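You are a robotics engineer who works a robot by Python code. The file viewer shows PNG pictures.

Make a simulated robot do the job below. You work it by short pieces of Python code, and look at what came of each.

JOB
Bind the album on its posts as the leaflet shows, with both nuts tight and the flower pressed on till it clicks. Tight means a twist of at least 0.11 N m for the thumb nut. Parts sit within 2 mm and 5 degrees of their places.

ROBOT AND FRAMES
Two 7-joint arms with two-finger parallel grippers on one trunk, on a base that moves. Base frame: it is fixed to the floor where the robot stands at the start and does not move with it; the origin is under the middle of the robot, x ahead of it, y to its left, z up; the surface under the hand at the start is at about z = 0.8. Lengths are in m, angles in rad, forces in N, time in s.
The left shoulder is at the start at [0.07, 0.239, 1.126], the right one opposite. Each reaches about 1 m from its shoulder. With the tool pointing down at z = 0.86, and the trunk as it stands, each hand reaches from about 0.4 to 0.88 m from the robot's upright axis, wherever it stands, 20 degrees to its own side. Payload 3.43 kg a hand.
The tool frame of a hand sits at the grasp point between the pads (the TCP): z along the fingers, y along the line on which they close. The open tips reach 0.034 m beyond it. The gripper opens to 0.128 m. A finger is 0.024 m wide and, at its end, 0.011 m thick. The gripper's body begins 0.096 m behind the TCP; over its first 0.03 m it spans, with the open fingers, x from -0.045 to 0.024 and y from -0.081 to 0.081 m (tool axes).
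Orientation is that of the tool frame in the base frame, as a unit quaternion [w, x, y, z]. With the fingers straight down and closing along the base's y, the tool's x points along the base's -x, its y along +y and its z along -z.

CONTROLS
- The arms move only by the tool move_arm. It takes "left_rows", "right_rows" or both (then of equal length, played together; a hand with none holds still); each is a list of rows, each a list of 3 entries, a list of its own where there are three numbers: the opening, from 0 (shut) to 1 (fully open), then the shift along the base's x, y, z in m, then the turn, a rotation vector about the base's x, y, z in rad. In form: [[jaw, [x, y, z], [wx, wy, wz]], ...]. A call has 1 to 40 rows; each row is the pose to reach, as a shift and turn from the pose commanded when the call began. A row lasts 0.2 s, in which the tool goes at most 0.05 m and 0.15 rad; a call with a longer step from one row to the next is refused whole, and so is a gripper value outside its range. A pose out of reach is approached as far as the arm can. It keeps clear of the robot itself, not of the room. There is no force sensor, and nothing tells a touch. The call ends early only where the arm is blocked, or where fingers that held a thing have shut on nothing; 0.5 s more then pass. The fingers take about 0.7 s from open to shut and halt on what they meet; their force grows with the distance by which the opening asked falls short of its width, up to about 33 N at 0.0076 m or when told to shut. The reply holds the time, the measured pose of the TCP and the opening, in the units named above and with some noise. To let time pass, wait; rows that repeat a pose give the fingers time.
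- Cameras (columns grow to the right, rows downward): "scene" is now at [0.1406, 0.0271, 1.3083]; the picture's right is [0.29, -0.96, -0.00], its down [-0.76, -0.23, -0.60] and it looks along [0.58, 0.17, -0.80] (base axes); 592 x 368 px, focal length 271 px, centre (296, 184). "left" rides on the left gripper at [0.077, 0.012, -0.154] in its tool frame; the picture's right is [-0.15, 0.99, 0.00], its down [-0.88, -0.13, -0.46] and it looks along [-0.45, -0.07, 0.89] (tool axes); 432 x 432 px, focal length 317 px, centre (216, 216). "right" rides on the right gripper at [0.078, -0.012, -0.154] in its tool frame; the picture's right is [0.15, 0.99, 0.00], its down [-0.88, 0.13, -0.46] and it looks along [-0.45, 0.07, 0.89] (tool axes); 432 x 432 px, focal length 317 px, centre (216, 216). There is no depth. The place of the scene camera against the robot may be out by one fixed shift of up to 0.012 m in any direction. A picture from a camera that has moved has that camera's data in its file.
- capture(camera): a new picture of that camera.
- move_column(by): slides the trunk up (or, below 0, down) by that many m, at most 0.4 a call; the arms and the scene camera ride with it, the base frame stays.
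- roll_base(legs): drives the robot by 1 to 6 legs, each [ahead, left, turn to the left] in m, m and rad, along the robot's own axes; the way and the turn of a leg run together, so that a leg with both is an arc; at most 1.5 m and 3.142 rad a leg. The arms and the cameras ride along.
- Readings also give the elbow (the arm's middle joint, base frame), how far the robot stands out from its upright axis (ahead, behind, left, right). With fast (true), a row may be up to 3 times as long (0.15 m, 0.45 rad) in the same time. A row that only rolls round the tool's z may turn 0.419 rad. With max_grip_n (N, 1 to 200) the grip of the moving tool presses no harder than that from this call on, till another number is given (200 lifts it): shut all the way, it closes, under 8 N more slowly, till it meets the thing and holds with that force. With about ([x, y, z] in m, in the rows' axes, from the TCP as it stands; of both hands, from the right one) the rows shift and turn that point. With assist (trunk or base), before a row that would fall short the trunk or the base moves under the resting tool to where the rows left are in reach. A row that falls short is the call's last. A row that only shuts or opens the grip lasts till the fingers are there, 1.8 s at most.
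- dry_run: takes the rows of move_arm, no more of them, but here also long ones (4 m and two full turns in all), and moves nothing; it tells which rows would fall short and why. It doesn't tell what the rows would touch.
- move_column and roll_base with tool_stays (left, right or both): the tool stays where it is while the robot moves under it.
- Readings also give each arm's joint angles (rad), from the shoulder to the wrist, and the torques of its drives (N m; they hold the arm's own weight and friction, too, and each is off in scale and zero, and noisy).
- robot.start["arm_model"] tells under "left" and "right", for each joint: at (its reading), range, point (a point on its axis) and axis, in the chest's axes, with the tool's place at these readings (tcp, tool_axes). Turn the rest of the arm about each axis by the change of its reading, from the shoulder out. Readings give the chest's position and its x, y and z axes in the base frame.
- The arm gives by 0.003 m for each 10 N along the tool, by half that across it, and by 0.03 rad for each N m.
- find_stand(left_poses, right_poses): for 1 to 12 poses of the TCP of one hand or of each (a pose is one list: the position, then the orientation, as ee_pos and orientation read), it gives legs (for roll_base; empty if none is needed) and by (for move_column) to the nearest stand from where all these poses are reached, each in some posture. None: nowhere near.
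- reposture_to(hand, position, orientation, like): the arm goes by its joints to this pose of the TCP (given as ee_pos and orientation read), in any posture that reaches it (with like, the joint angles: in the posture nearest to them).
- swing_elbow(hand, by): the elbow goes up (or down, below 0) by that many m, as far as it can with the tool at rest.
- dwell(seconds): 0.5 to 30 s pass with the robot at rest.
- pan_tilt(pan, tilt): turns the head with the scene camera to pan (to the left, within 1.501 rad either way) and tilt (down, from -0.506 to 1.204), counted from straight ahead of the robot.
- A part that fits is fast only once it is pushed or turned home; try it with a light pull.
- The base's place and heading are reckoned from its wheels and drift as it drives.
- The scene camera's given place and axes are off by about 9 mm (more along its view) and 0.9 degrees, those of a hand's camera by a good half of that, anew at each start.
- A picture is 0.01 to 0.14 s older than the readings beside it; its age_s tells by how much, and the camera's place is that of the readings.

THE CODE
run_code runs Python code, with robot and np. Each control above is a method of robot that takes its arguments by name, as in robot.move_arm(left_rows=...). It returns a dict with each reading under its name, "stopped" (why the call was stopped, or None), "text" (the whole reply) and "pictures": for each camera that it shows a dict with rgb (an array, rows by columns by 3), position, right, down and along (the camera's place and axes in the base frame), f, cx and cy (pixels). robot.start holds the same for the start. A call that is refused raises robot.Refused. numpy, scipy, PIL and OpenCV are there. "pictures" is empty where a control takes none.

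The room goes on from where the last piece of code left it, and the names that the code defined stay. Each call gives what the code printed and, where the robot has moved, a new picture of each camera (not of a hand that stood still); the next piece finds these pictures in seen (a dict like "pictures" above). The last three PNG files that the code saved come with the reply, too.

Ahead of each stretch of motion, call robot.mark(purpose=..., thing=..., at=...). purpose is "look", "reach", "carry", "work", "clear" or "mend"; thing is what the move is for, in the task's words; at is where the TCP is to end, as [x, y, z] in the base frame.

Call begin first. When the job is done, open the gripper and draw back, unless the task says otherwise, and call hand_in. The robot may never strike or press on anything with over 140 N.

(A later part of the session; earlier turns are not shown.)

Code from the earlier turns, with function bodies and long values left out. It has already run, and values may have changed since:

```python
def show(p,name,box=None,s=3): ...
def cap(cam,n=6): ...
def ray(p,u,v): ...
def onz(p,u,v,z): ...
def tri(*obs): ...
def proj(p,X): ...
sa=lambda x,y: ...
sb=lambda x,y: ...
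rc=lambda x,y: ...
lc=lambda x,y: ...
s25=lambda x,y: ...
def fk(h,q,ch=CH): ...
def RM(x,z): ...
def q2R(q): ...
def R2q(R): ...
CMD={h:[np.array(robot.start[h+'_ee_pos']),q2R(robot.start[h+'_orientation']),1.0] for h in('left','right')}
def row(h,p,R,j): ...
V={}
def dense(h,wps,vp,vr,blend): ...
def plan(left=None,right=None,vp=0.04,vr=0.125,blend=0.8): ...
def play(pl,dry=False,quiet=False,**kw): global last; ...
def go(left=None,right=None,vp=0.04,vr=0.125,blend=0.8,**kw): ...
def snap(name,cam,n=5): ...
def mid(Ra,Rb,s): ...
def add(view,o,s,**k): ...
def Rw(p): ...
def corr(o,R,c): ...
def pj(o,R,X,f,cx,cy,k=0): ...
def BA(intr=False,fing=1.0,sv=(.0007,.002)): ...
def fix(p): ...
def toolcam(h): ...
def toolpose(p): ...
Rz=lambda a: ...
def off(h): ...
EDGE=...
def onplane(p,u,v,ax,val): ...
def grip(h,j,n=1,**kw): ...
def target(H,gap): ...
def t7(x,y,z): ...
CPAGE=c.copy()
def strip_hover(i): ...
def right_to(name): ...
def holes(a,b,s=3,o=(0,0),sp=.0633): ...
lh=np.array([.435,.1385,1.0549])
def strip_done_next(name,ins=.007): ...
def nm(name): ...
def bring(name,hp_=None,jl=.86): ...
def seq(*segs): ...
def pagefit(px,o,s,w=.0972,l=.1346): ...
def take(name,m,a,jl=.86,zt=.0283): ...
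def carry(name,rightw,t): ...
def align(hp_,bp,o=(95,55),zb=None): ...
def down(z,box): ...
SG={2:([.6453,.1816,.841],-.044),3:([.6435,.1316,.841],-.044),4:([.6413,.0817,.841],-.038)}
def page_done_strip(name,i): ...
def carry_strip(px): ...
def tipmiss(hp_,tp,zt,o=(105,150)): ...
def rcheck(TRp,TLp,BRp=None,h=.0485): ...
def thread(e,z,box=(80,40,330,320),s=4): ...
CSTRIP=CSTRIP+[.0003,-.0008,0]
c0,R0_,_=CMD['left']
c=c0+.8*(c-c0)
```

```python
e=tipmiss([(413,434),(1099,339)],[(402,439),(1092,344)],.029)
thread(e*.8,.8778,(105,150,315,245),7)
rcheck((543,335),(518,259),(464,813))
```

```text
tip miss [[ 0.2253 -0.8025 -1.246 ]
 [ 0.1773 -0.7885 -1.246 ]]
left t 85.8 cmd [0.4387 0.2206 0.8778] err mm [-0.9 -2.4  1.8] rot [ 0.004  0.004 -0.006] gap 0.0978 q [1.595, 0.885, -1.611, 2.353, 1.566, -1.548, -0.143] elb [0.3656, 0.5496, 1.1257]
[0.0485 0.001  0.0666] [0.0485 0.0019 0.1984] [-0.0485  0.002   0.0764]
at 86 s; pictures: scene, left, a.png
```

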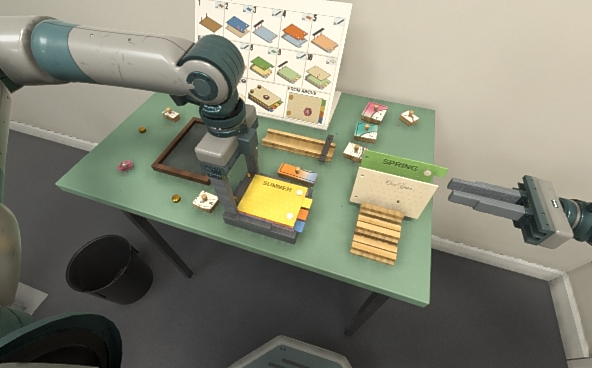

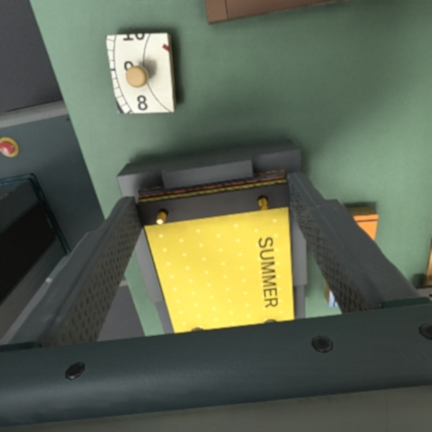

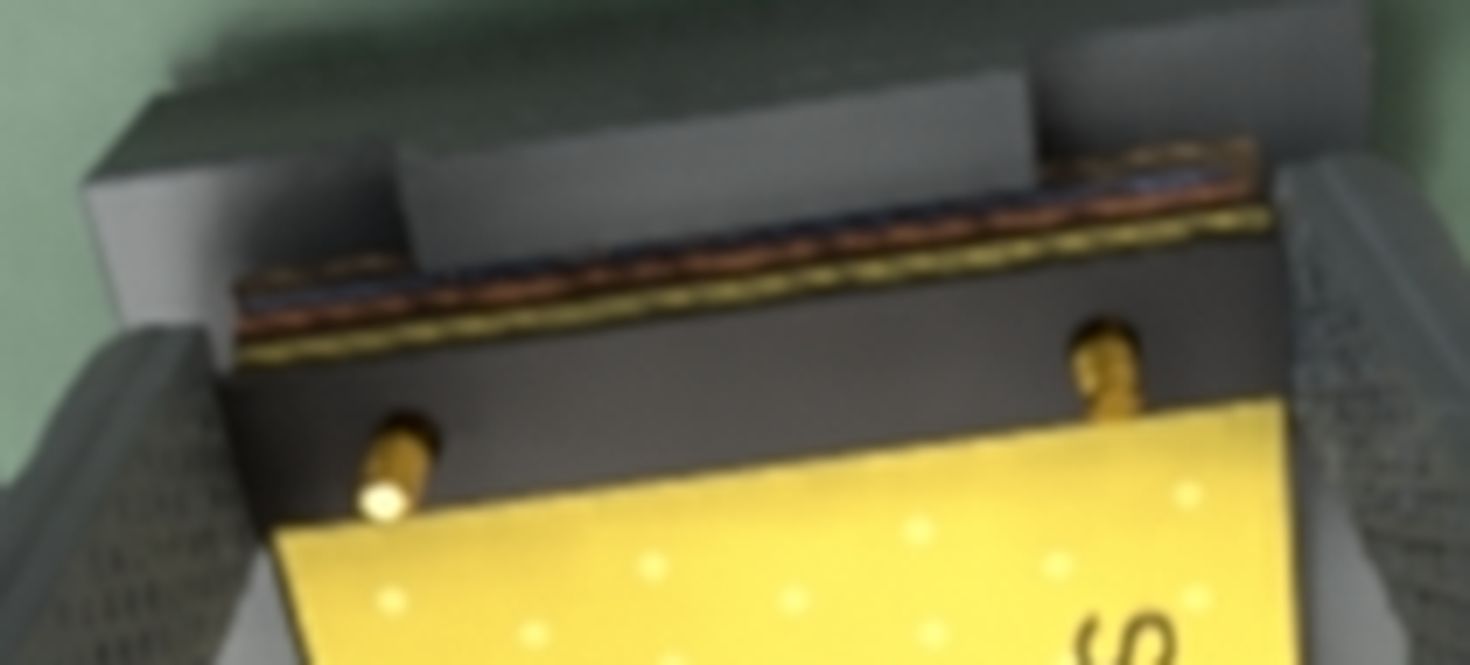

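```python
EDGE['green']=EDGE['green']+[.0012,0,-.001]
strip_done_next('green')
```

```text
left t 86.4 cmd [0.4387 0.2206 0.8778] err mm [-0.9 -2.3  2.1] rot [0.006 0.003 0.004] gap 0.1096 q [1.597, 0.885, -1.611, 2.354, 1.567, -1.548, -0.134] elb [0.3676, 0.5502, 1.126]
left t 88.6 cmd [0.435  0.1385 1.1049] err mm [-1.2 -1.1  1.5] rot [ 0.006 -0.    -0.004] gap 0.1211 q [1.988, 0.632, -1.393, 2.129, 2.086, -1.74, -0.038] elb [0.4021, 0.4671, 1.2743]
right t 88.6 cmd [ 0.5237 -0.147   0.8866] err mm [ 0.1 -1.5  0.2] rot [0.004 0.001 0.001] gap 0.0217 q [1.089, 1.063, -1.571, 1.848, 0.03, 0.754, -2.004] elb [0.2777, -0.5974, 1.012]
at 89 s; pictures: scene, right, left, a.png, b.png
```

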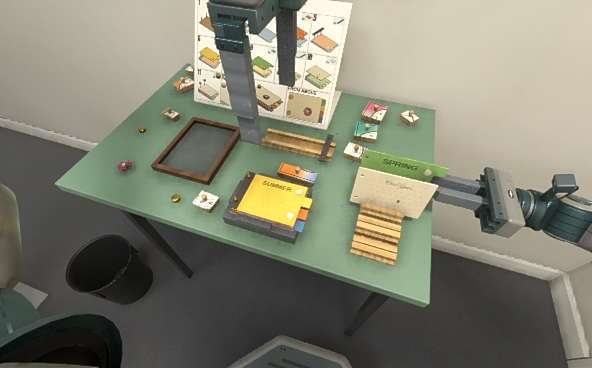

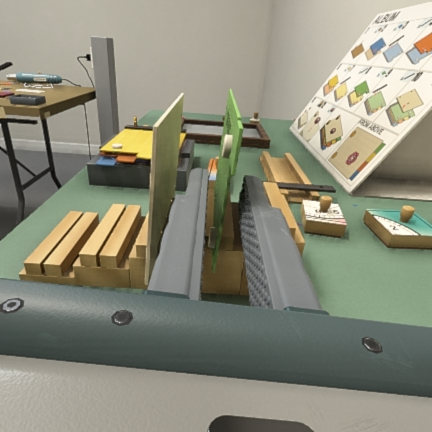

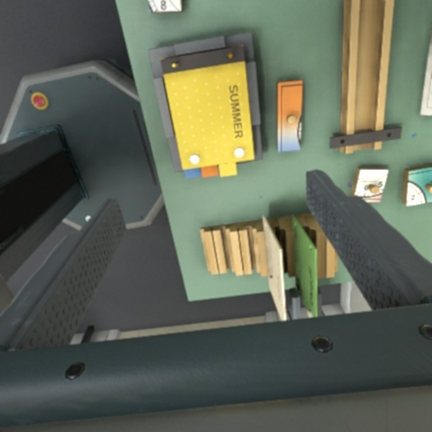

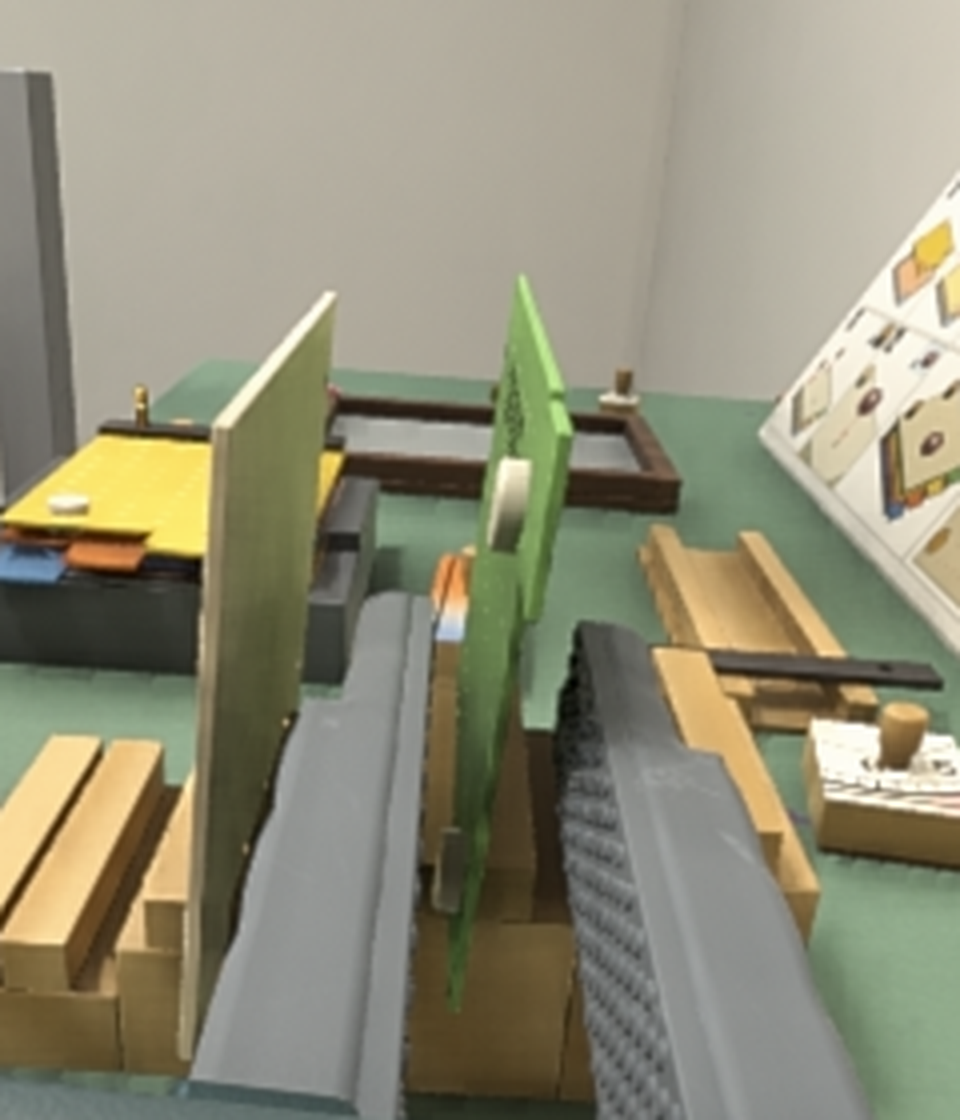

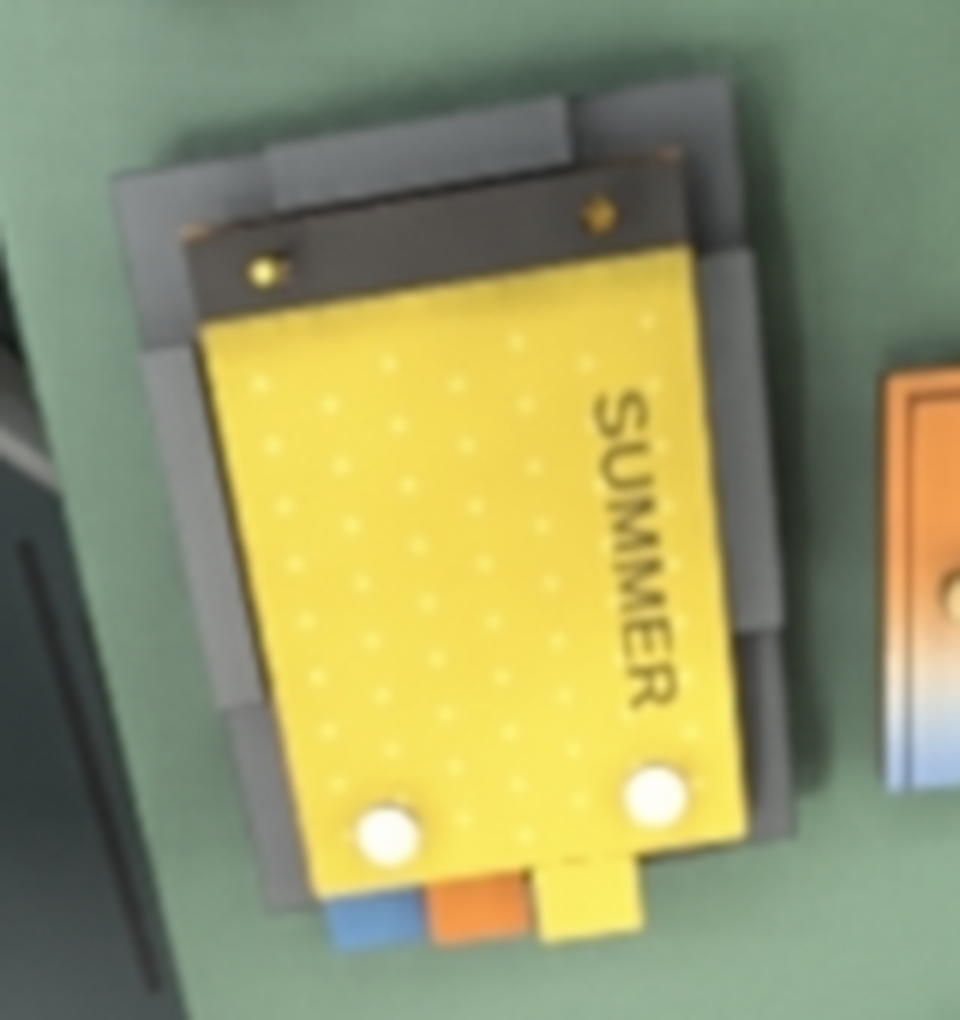

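```python
bring('green')
```

```text
right t 89.7 cmd [ 0.5237 -0.147   0.8866] err mm [-0.2 -1.5  0.6] rot [-0.001  0.     0.002] gap 0.001 q [1.093, 1.065, -1.573, 1.852, 0.024, 0.747, -1.998] elb [0.2784, -0.6004, 1.0089]
right t 93.9 cmd [0.4323 0.0651 1.029 ] err mm [-0.5 -1.7  1.9] rot [-0.    -0.001  0.002] gap 0.001 q [1.271, 0.754, -1.504, 2.346, 0.593, -0.066, -0.853] elb [0.3913, -0.5094, 1.0265]
at 94 s; pictures: scene, right, a.png, b.png
```

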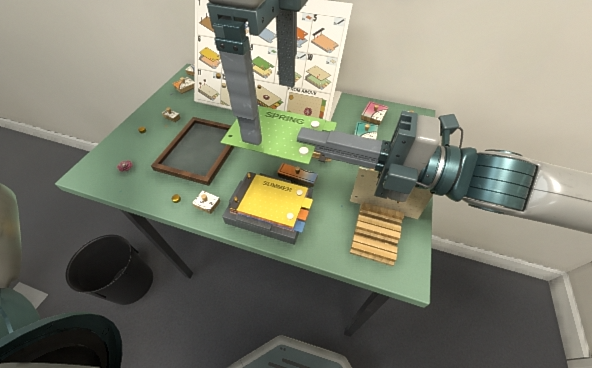

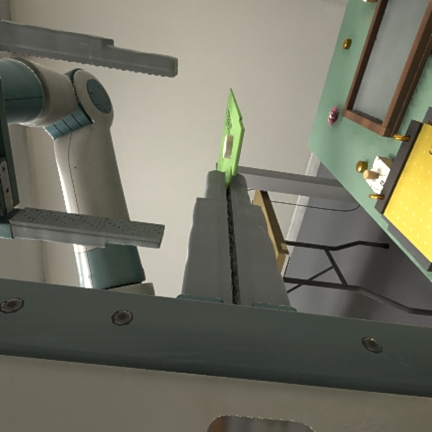

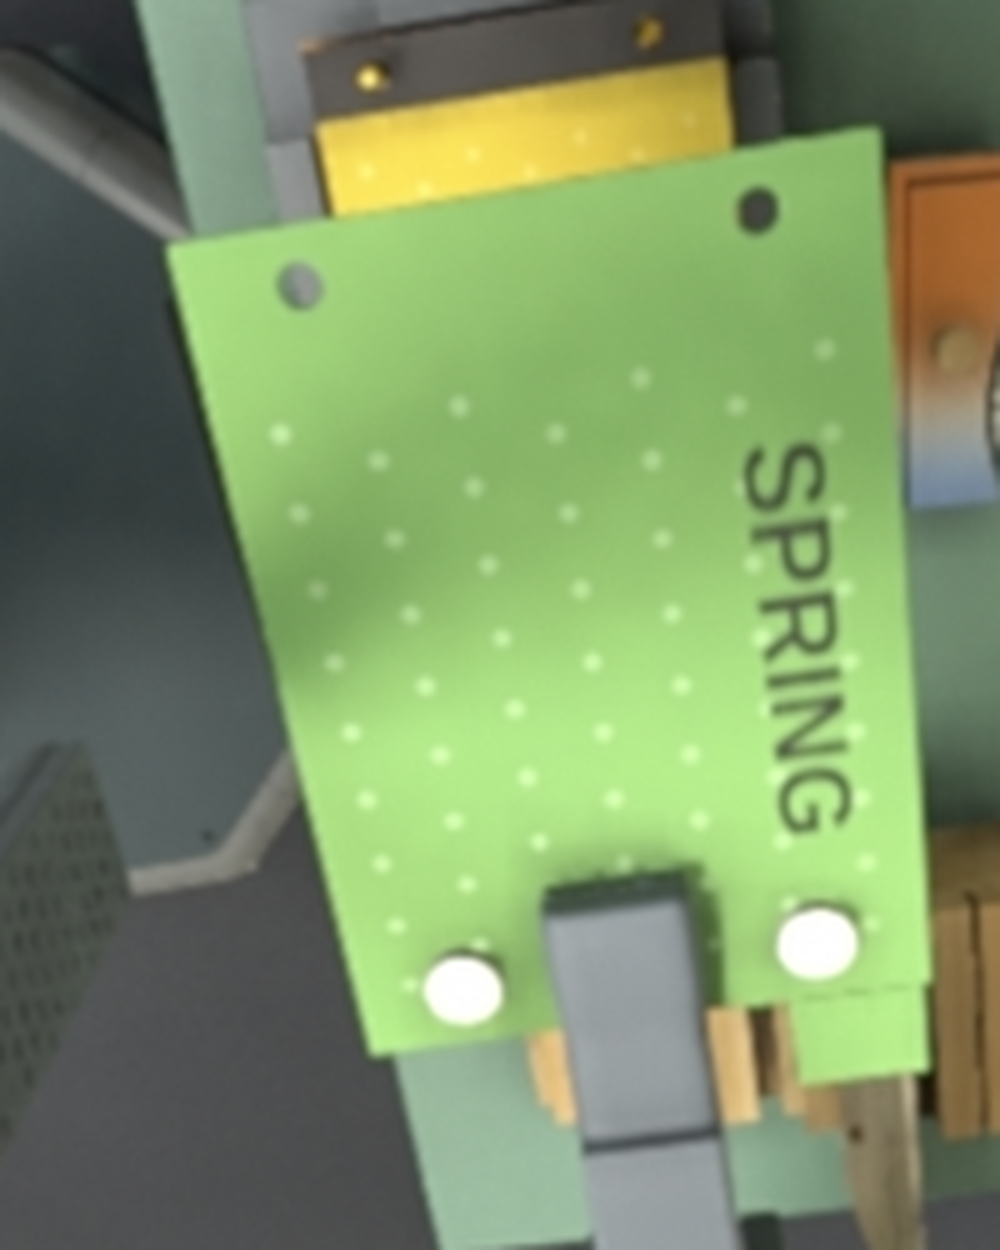

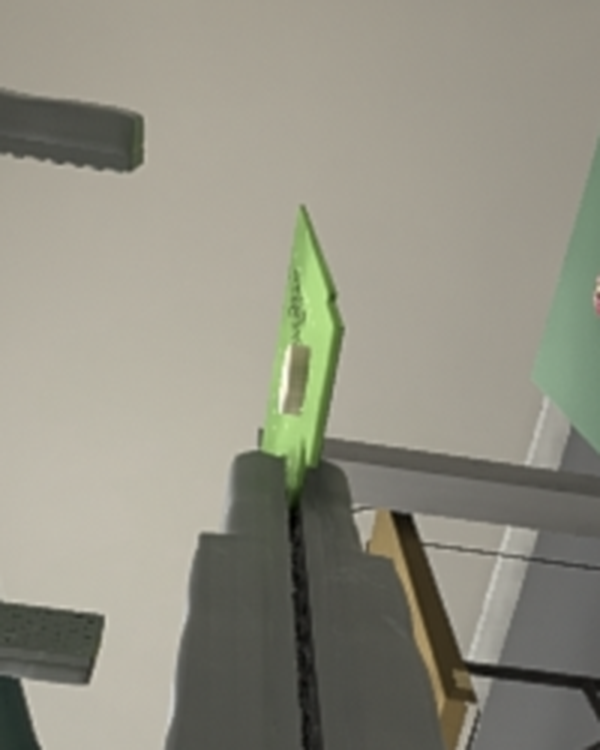

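```python
m,a=pagefit([(167,246),(881,125),(932,984),(370,1057)],(100,50),5)
lh[2]=1.057
take('green',m,a,zt=.027)
carry('green',right_to('cover'),CPAGE+[.0004,.0004,0])
```

```text
[-0.0017  0.0037  0.0745] [0.0968 0.135  0.0973 0.1344] -4.9855434439197605e-05
to [0.4387 0.1366 1.0574]
left t 95.0 cmd [0.4387 0.1366 1.0574] err mm [-0.3 -0.4  3.2] rot [-0.001  0.001 -0.004] gap 0.1118 q [1.922, 0.642, -1.443, 2.189, 1.995, -1.672, -0.024] elb [0.4111, 0.4696, 1.2516]
left t 96.6 cmd [0.4387 0.1366 1.0574] err mm [-0.3 -0.3  2.8] rot [ 0.001 -0.004 -0.004] gap 0.097 q [1.922, 0.642, -1.443, 2.19, 1.993, -1.674, -0.023] elb [0.4111, 0.4696, 1.2516]
right t 101.5 cmd [ 0.4777 -0.2162  0.8798] err mm [-0.3 -1.1  3.2] rot [-0.002 -0.002 -0.004] gap 0.0217 q [1.166, 1.229, -1.74, 1.894, 0.101, 0.876, -2.129] elb [0.2285, -0.6313, 1.0463]
left t 101.5 cmd [0.4354 0.1593 0.8964] err mm [-3.2 -1.1  3.2] rot [ 0.003 -0.003  0.   ] gap 0.097 q [1.653, 0.716, -1.616, 2.34, 1.614, -1.534, 0.012] elb [0.4164, 0.4978, 1.1492]
[0.4332 0.1582 0.8982]
at 102 s; pictures: scene, right, left, a.png, b.png
```

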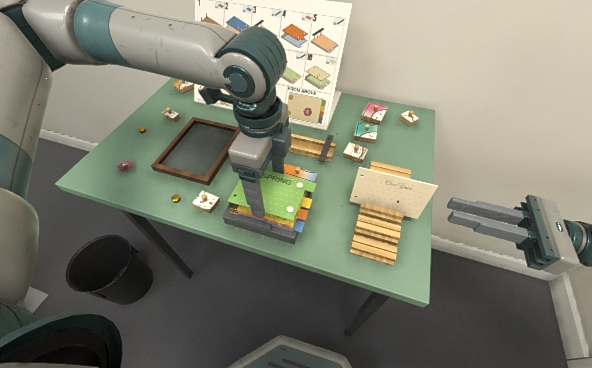

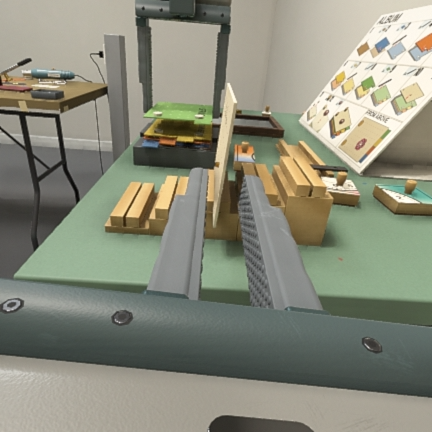

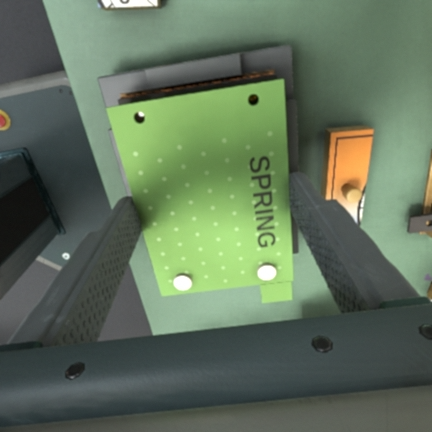

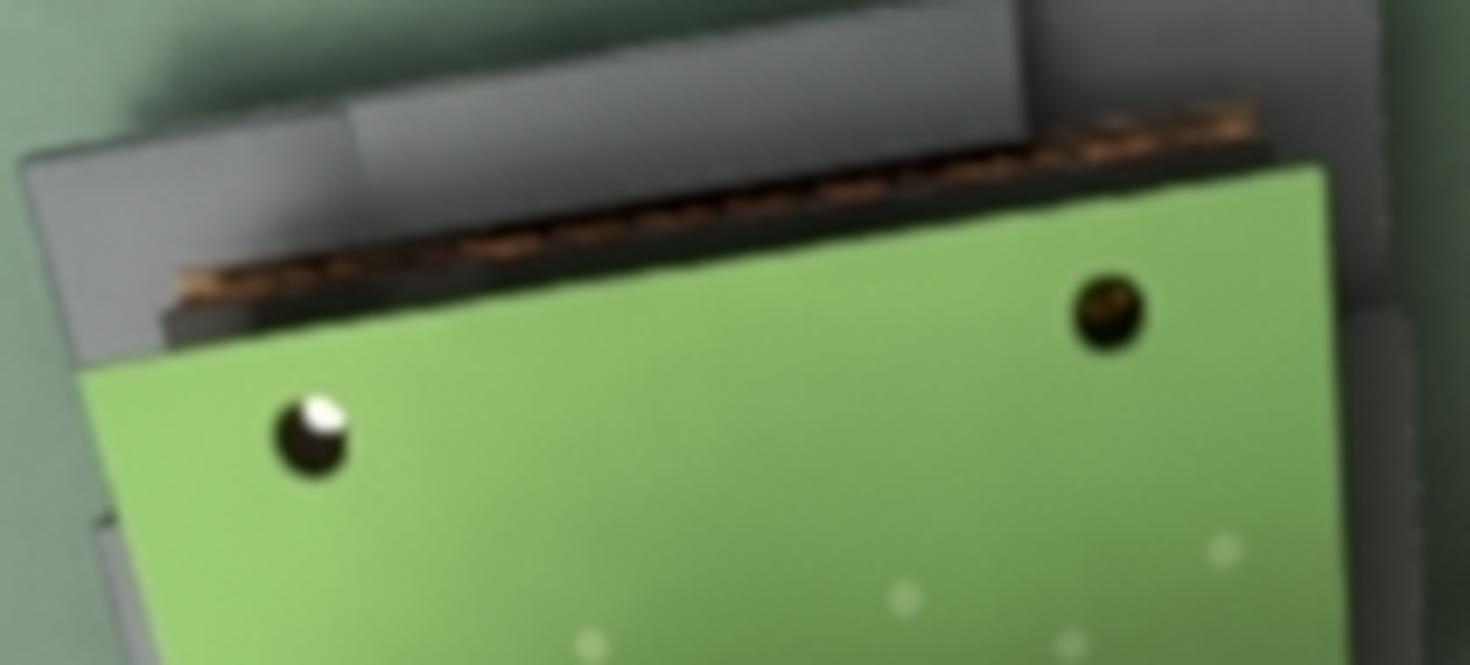

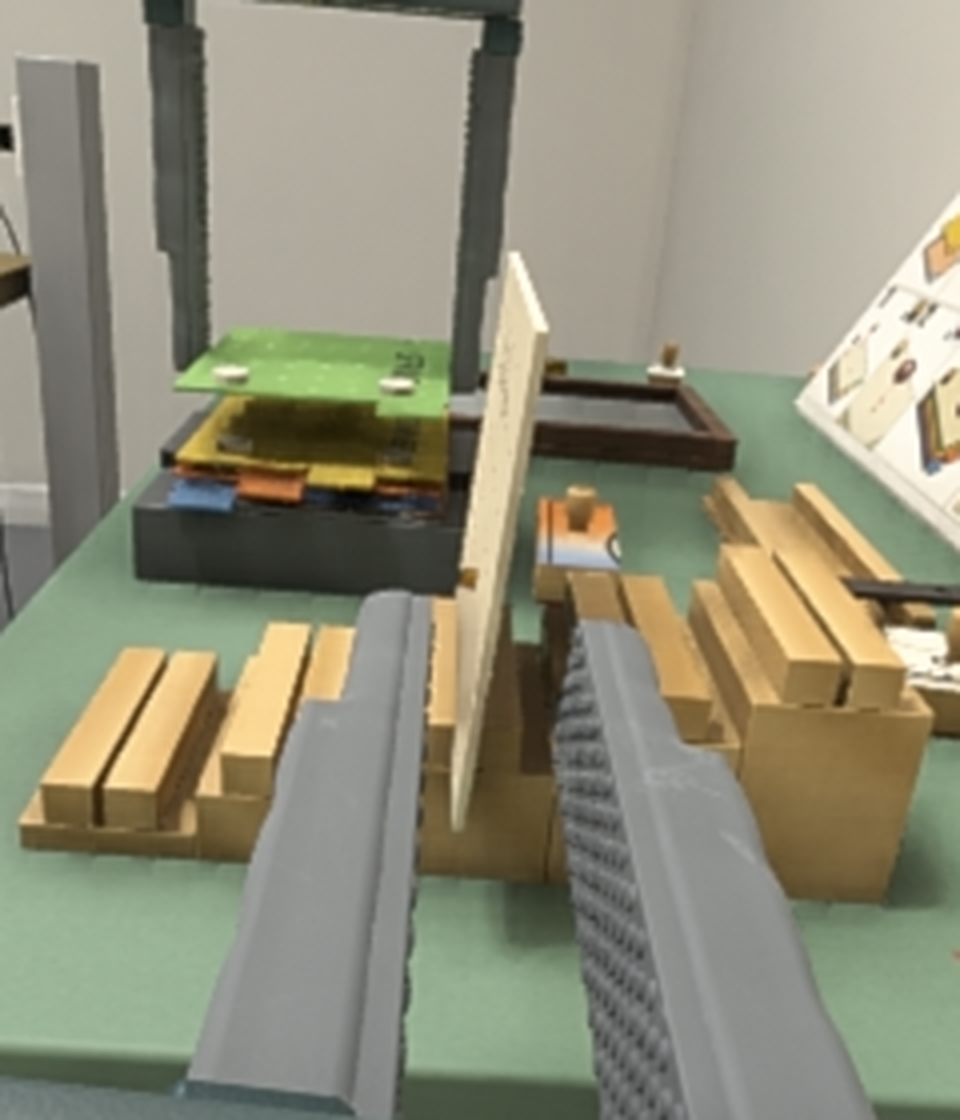

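```python
align([(311,437),(1108,313)],[(174,274),(1254,104)])
e=tipmiss([(311,437),(1108,313)],[(324,411),(1104,296)],.0345,o=(95,55))
e*=min(.85,.00125/np.linalg.norm(e))
thread(e,.878)
rcheck((541,330),(513,253),(458,828),h=.05)
```

```text
H [ 0.0591 -0.0006  0.0282] zb 0.06630000000000014 0.06673604636723202 miss mm [0.86 0.04] yaw 0.0027583250399915143
tip miss [[0.9907 0.0011 6.3497]
 [0.4759 0.4488 6.3497]]
left t 102.9 cmd [0.4356 0.1599 0.878 ] err mm [-2.9 -0.2  0. ] rot [ 0.003 -0.006  0.   ] gap 0.097 q [1.616, 0.717, -1.637, 2.344, 1.564, -1.522, 0.014] elb [0.4139, 0.4956, 1.133]
[0.05   0.0001 0.0606] [0.05   0.0002 0.195 ] [-0.05    0.001   0.0724]
at 103 s; pictures: scene, left, a.png
```

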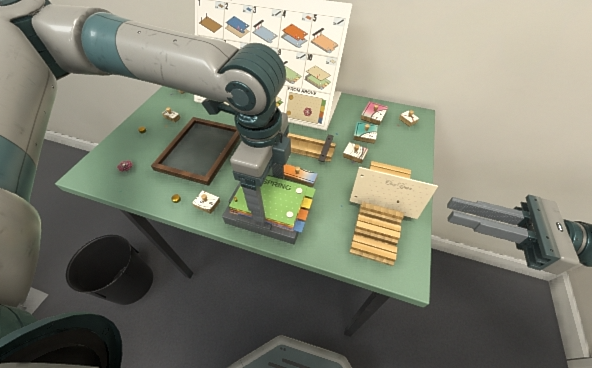

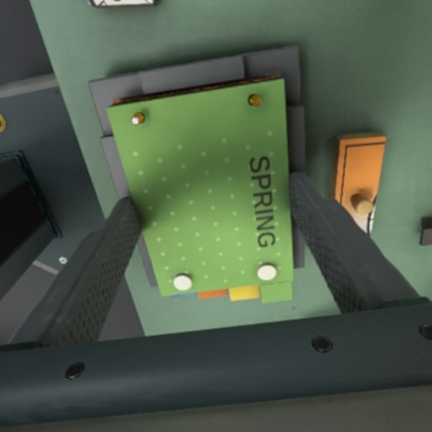

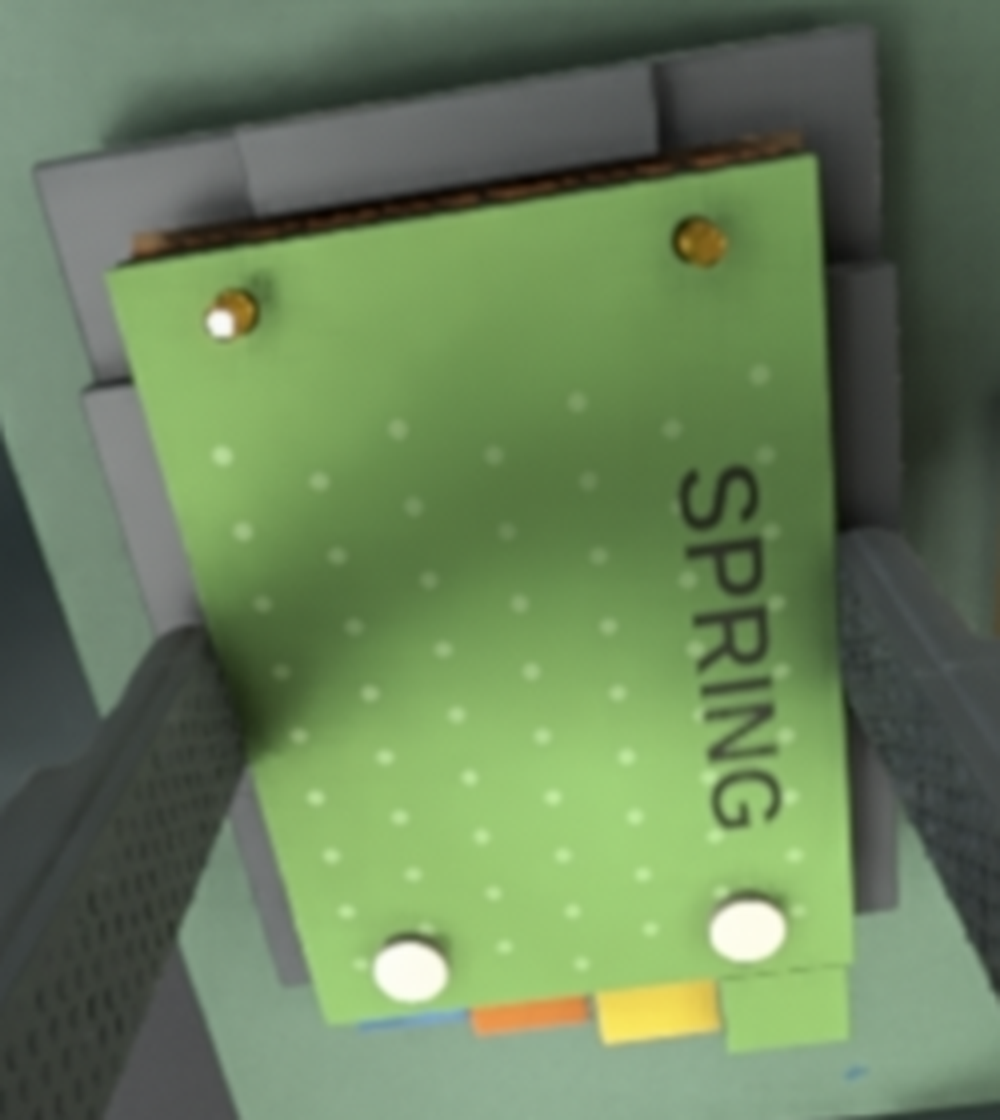

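```python
SG[4]=([.6415,.0825,.8398],-.040)
page_done_strip('green',4)
V['Lflower3']=V['Ls'];snap('Rs','right');show(V['Rs'],'c.png',(125,90,225,180),10)
```

```text
left t 103.6 cmd [0.4356 0.1599 0.878 ] err mm [-1.4 -1.1  0.7] rot [ 0.001 -0.001  0.   ] gap 0.1096 q [1.616, 0.717, -1.639, 2.342, 1.562, -1.522, 0.012] elb [0.4139, 0.4956, 1.133]
left t 106.4 cmd [0.6415 0.0825 0.8398] err mm [-0.4 -3.3  2.7] rot [ 0.004  0.001 -0.002] gap 0.1096 q [1.553, 0.401, -1.653, 1.573, 1.55, -1.484, -0.438] elb [0.4775, 0.3776, 1.1106]
left t 107.8 cmd [0.6415 0.0825 0.8398] err mm [-1.7 -2.8  1.5] rot [ 0.006  0.003 -0.002] gap 0.0975 q [1.552, 0.398, -1.651, 1.569, 1.552, -1.487, -0.44] elb [0.4761, 0.3763, 1.1063]
at 108 s; pictures: scene, left, a.png, b.png, c.png
```

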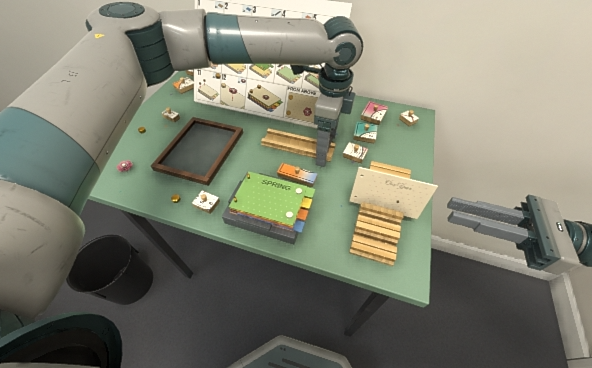

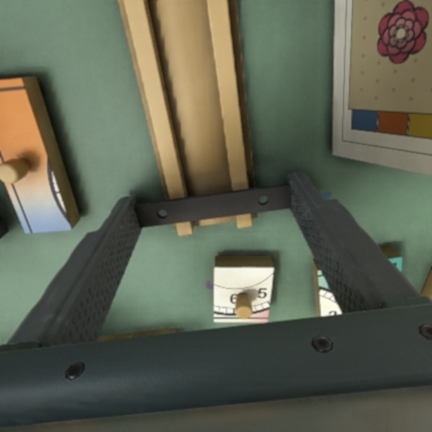

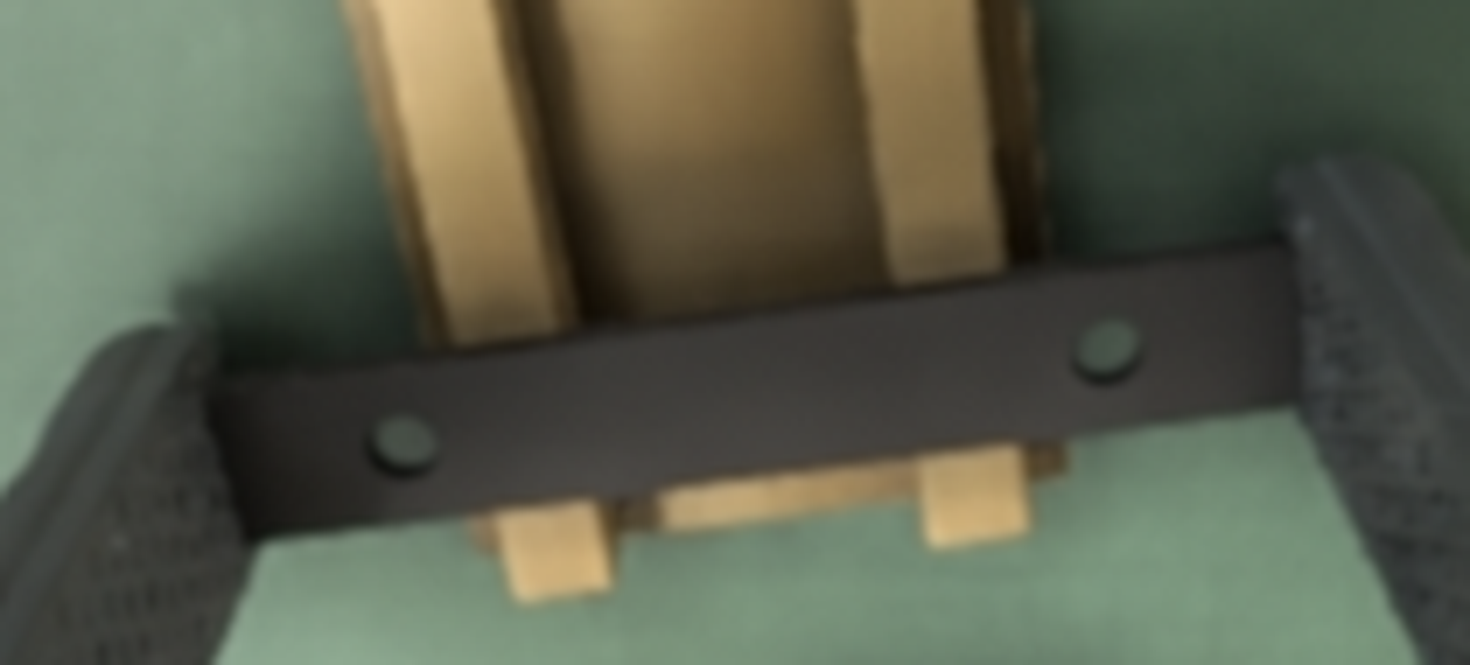

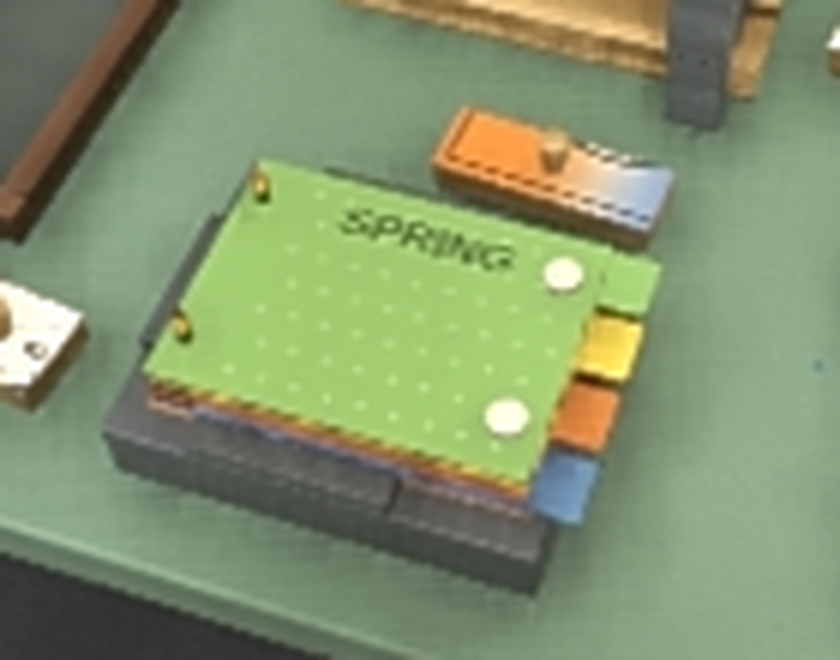

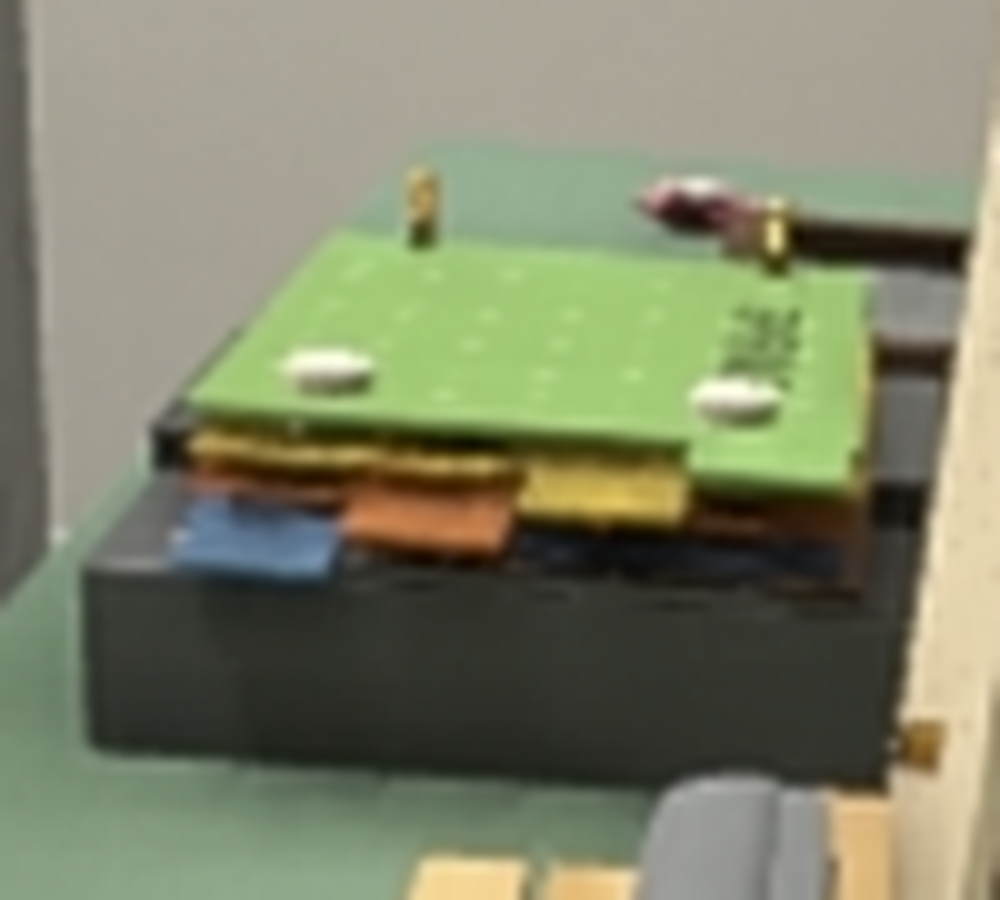

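```python
CSTRIP=CSTRIP+[0,.0005,-.003]
carry_strip([(404,447),(1107,352)])
show(V['Lflower3'],'b.png',(332,0,432,145),9)
```

```text
[[ 0.0002 -0.0321  0.0254]
 [-0.      0.0312  0.0254]]
left t 110.2 cmd [0.4389 0.219  0.8959] err mm [-2.7 -0.2  2. ] rot [ 0.007  0.004 -0.004] gap 0.0975 q [1.655, 0.881, -1.613, 2.353, 1.623, -1.553, -0.141] elb [0.3677, 0.5482, 1.1415]
[0.4374 0.2191 0.8984]
at 110 s; pictures: scene, left, a.png, b.png
```

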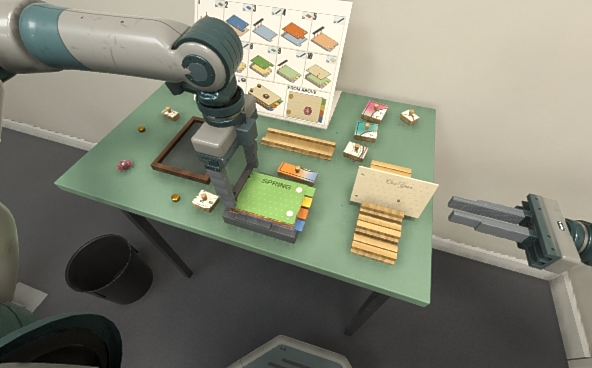

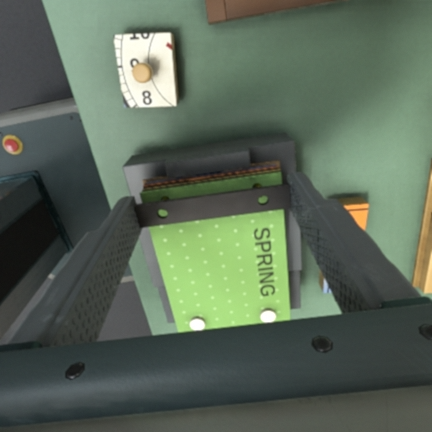

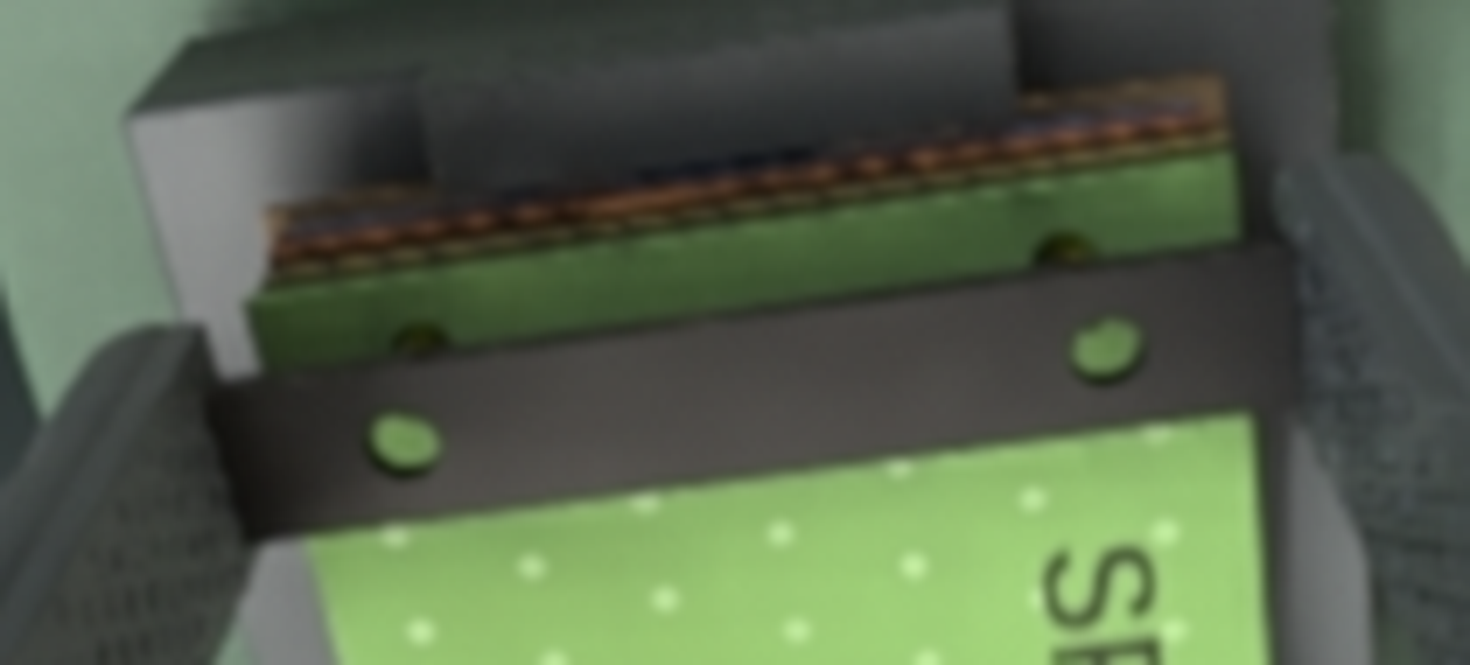

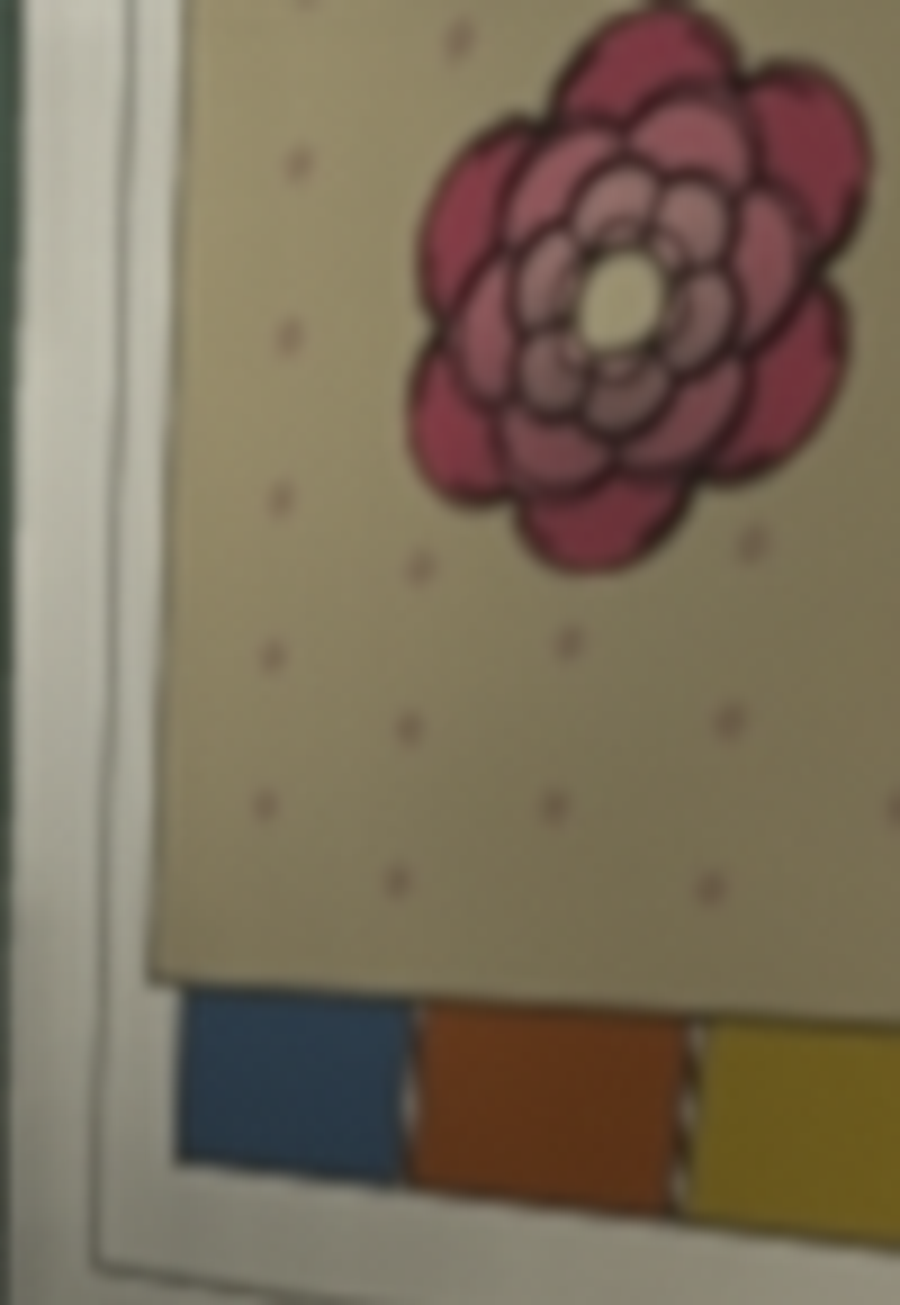

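```python
c,R=align([(404,446),(1106,352)],[(263,213),(1222,73)],o=(105,150),zb=.0665)
c0,R0_,_=CMD['left'];c=c0+.7*(c-c0)+[-.0003,0,0]
r=go(left=[(c+[0,0,-.003],R0_,0),(c+[0,0,-.009],R0_,0)],vp=.004)
snap('Lo2','left');show(V['Lo2'],'a.png',(105,150,315,245),7)
```

```text
H [ 0.     -0.0005  0.0257] zb 0.0665 0.06603898220297647 miss mm [ 0.14 -0.21] yaw -0.005580150040824102
left t 111.5 cmd [0.4384 0.2191 0.8869] err mm [-2.5 -1.1  2.6] rot [ 0.007  0.004 -0.004] gap 0.0975 q [1.637, 0.881, -1.621, 2.353, 1.602, -1.546, -0.141] elb [0.3646, 0.5506, 1.1338]
at 111 s; pictures: scene, left, a.png
```

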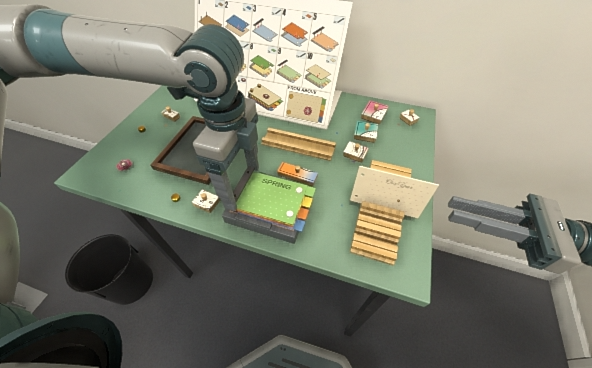

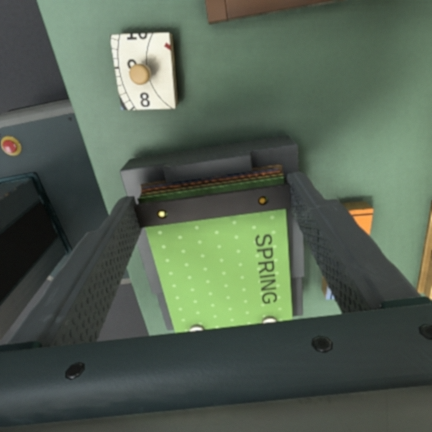

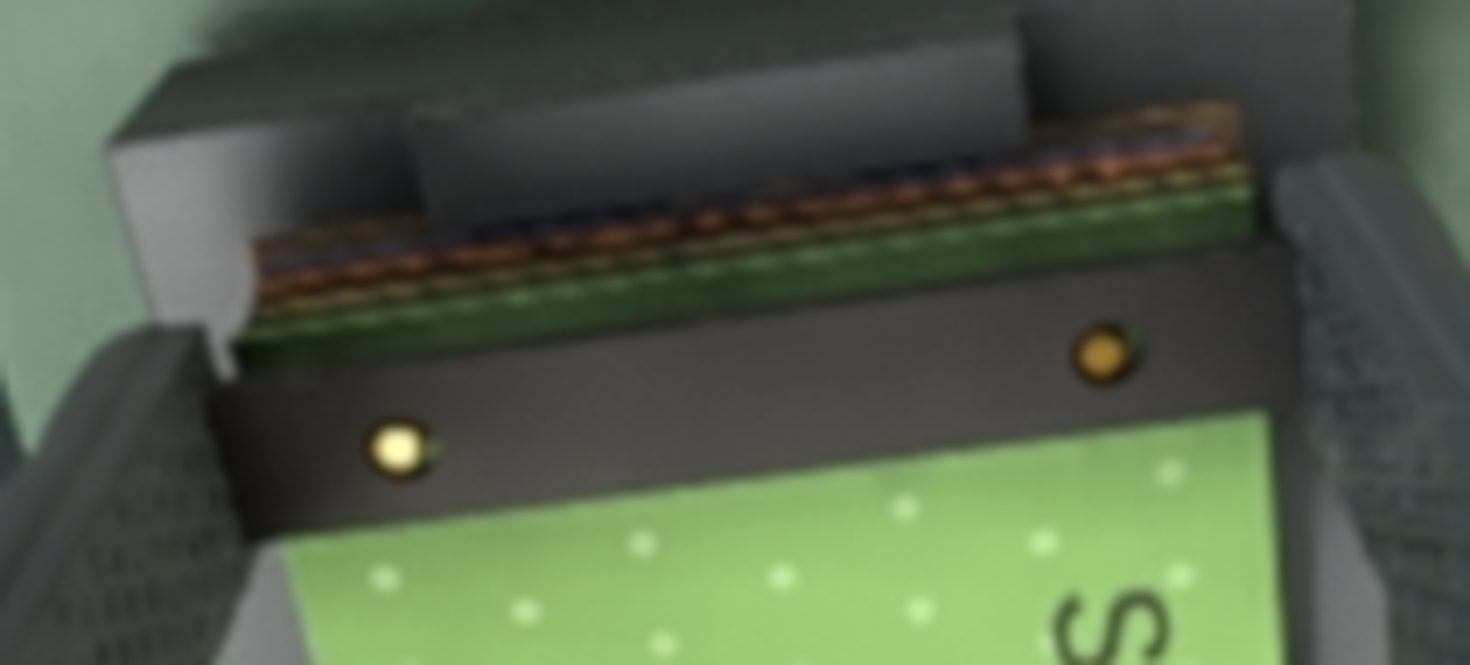

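```python
c,R,_=CMD['left'];go(left=[(c+[-.0004,0,-.0045],R,0)])
snap('Ld','left');show(V['Ld'],'c.png',(105,150,315,245),7)
EDGE['cover']=EDGE['cover']+[0,0,-.002]
strip_done_next('cover')
```

```text
left t 112.0 cmd [0.438  0.2191 0.8824] err mm [-2.4  0.2  3.3] rot [ 0.006  0.006 -0.004] gap 0.0975 q [1.63, 0.881, -1.625, 2.354, 1.592, -1.543, -0.141] elb [0.3651, 0.552, 1.1312]
left t 112.7 cmd [0.438  0.2191 0.8824] err mm [-2.4 -0.4  1.2] rot [0.001 0.001 0.001] gap 0.1099 q [1.628, 0.883, -1.623, 2.356, 1.588, -1.541, -0.134] elb [0.3679, 0.5476, 1.1302]
left t 114.9 cmd [0.435  0.1385 1.1049] err mm [-2.4 -1.9  2. ] rot [0.001 0.004 0.002] gap 0.1208 q [1.997, 0.634, -1.407, 2.124, 2.089, -1.73, -0.044] elb [0.3995, 0.4661, 1.2781]
right t 114.9 cmd [ 0.4804 -0.1483  0.8778] err mm [-2.  -0.7  2.2] rot [-0.     0.001 -0.001] gap 0.0217 q [1.126, 1.126, -1.696, 1.963, 0.117, 0.703, -2.149] elb [0.2596, -0.611, 1.025]
at 115 s; pictures: scene, right, left, c.png, a.png, b.png
```

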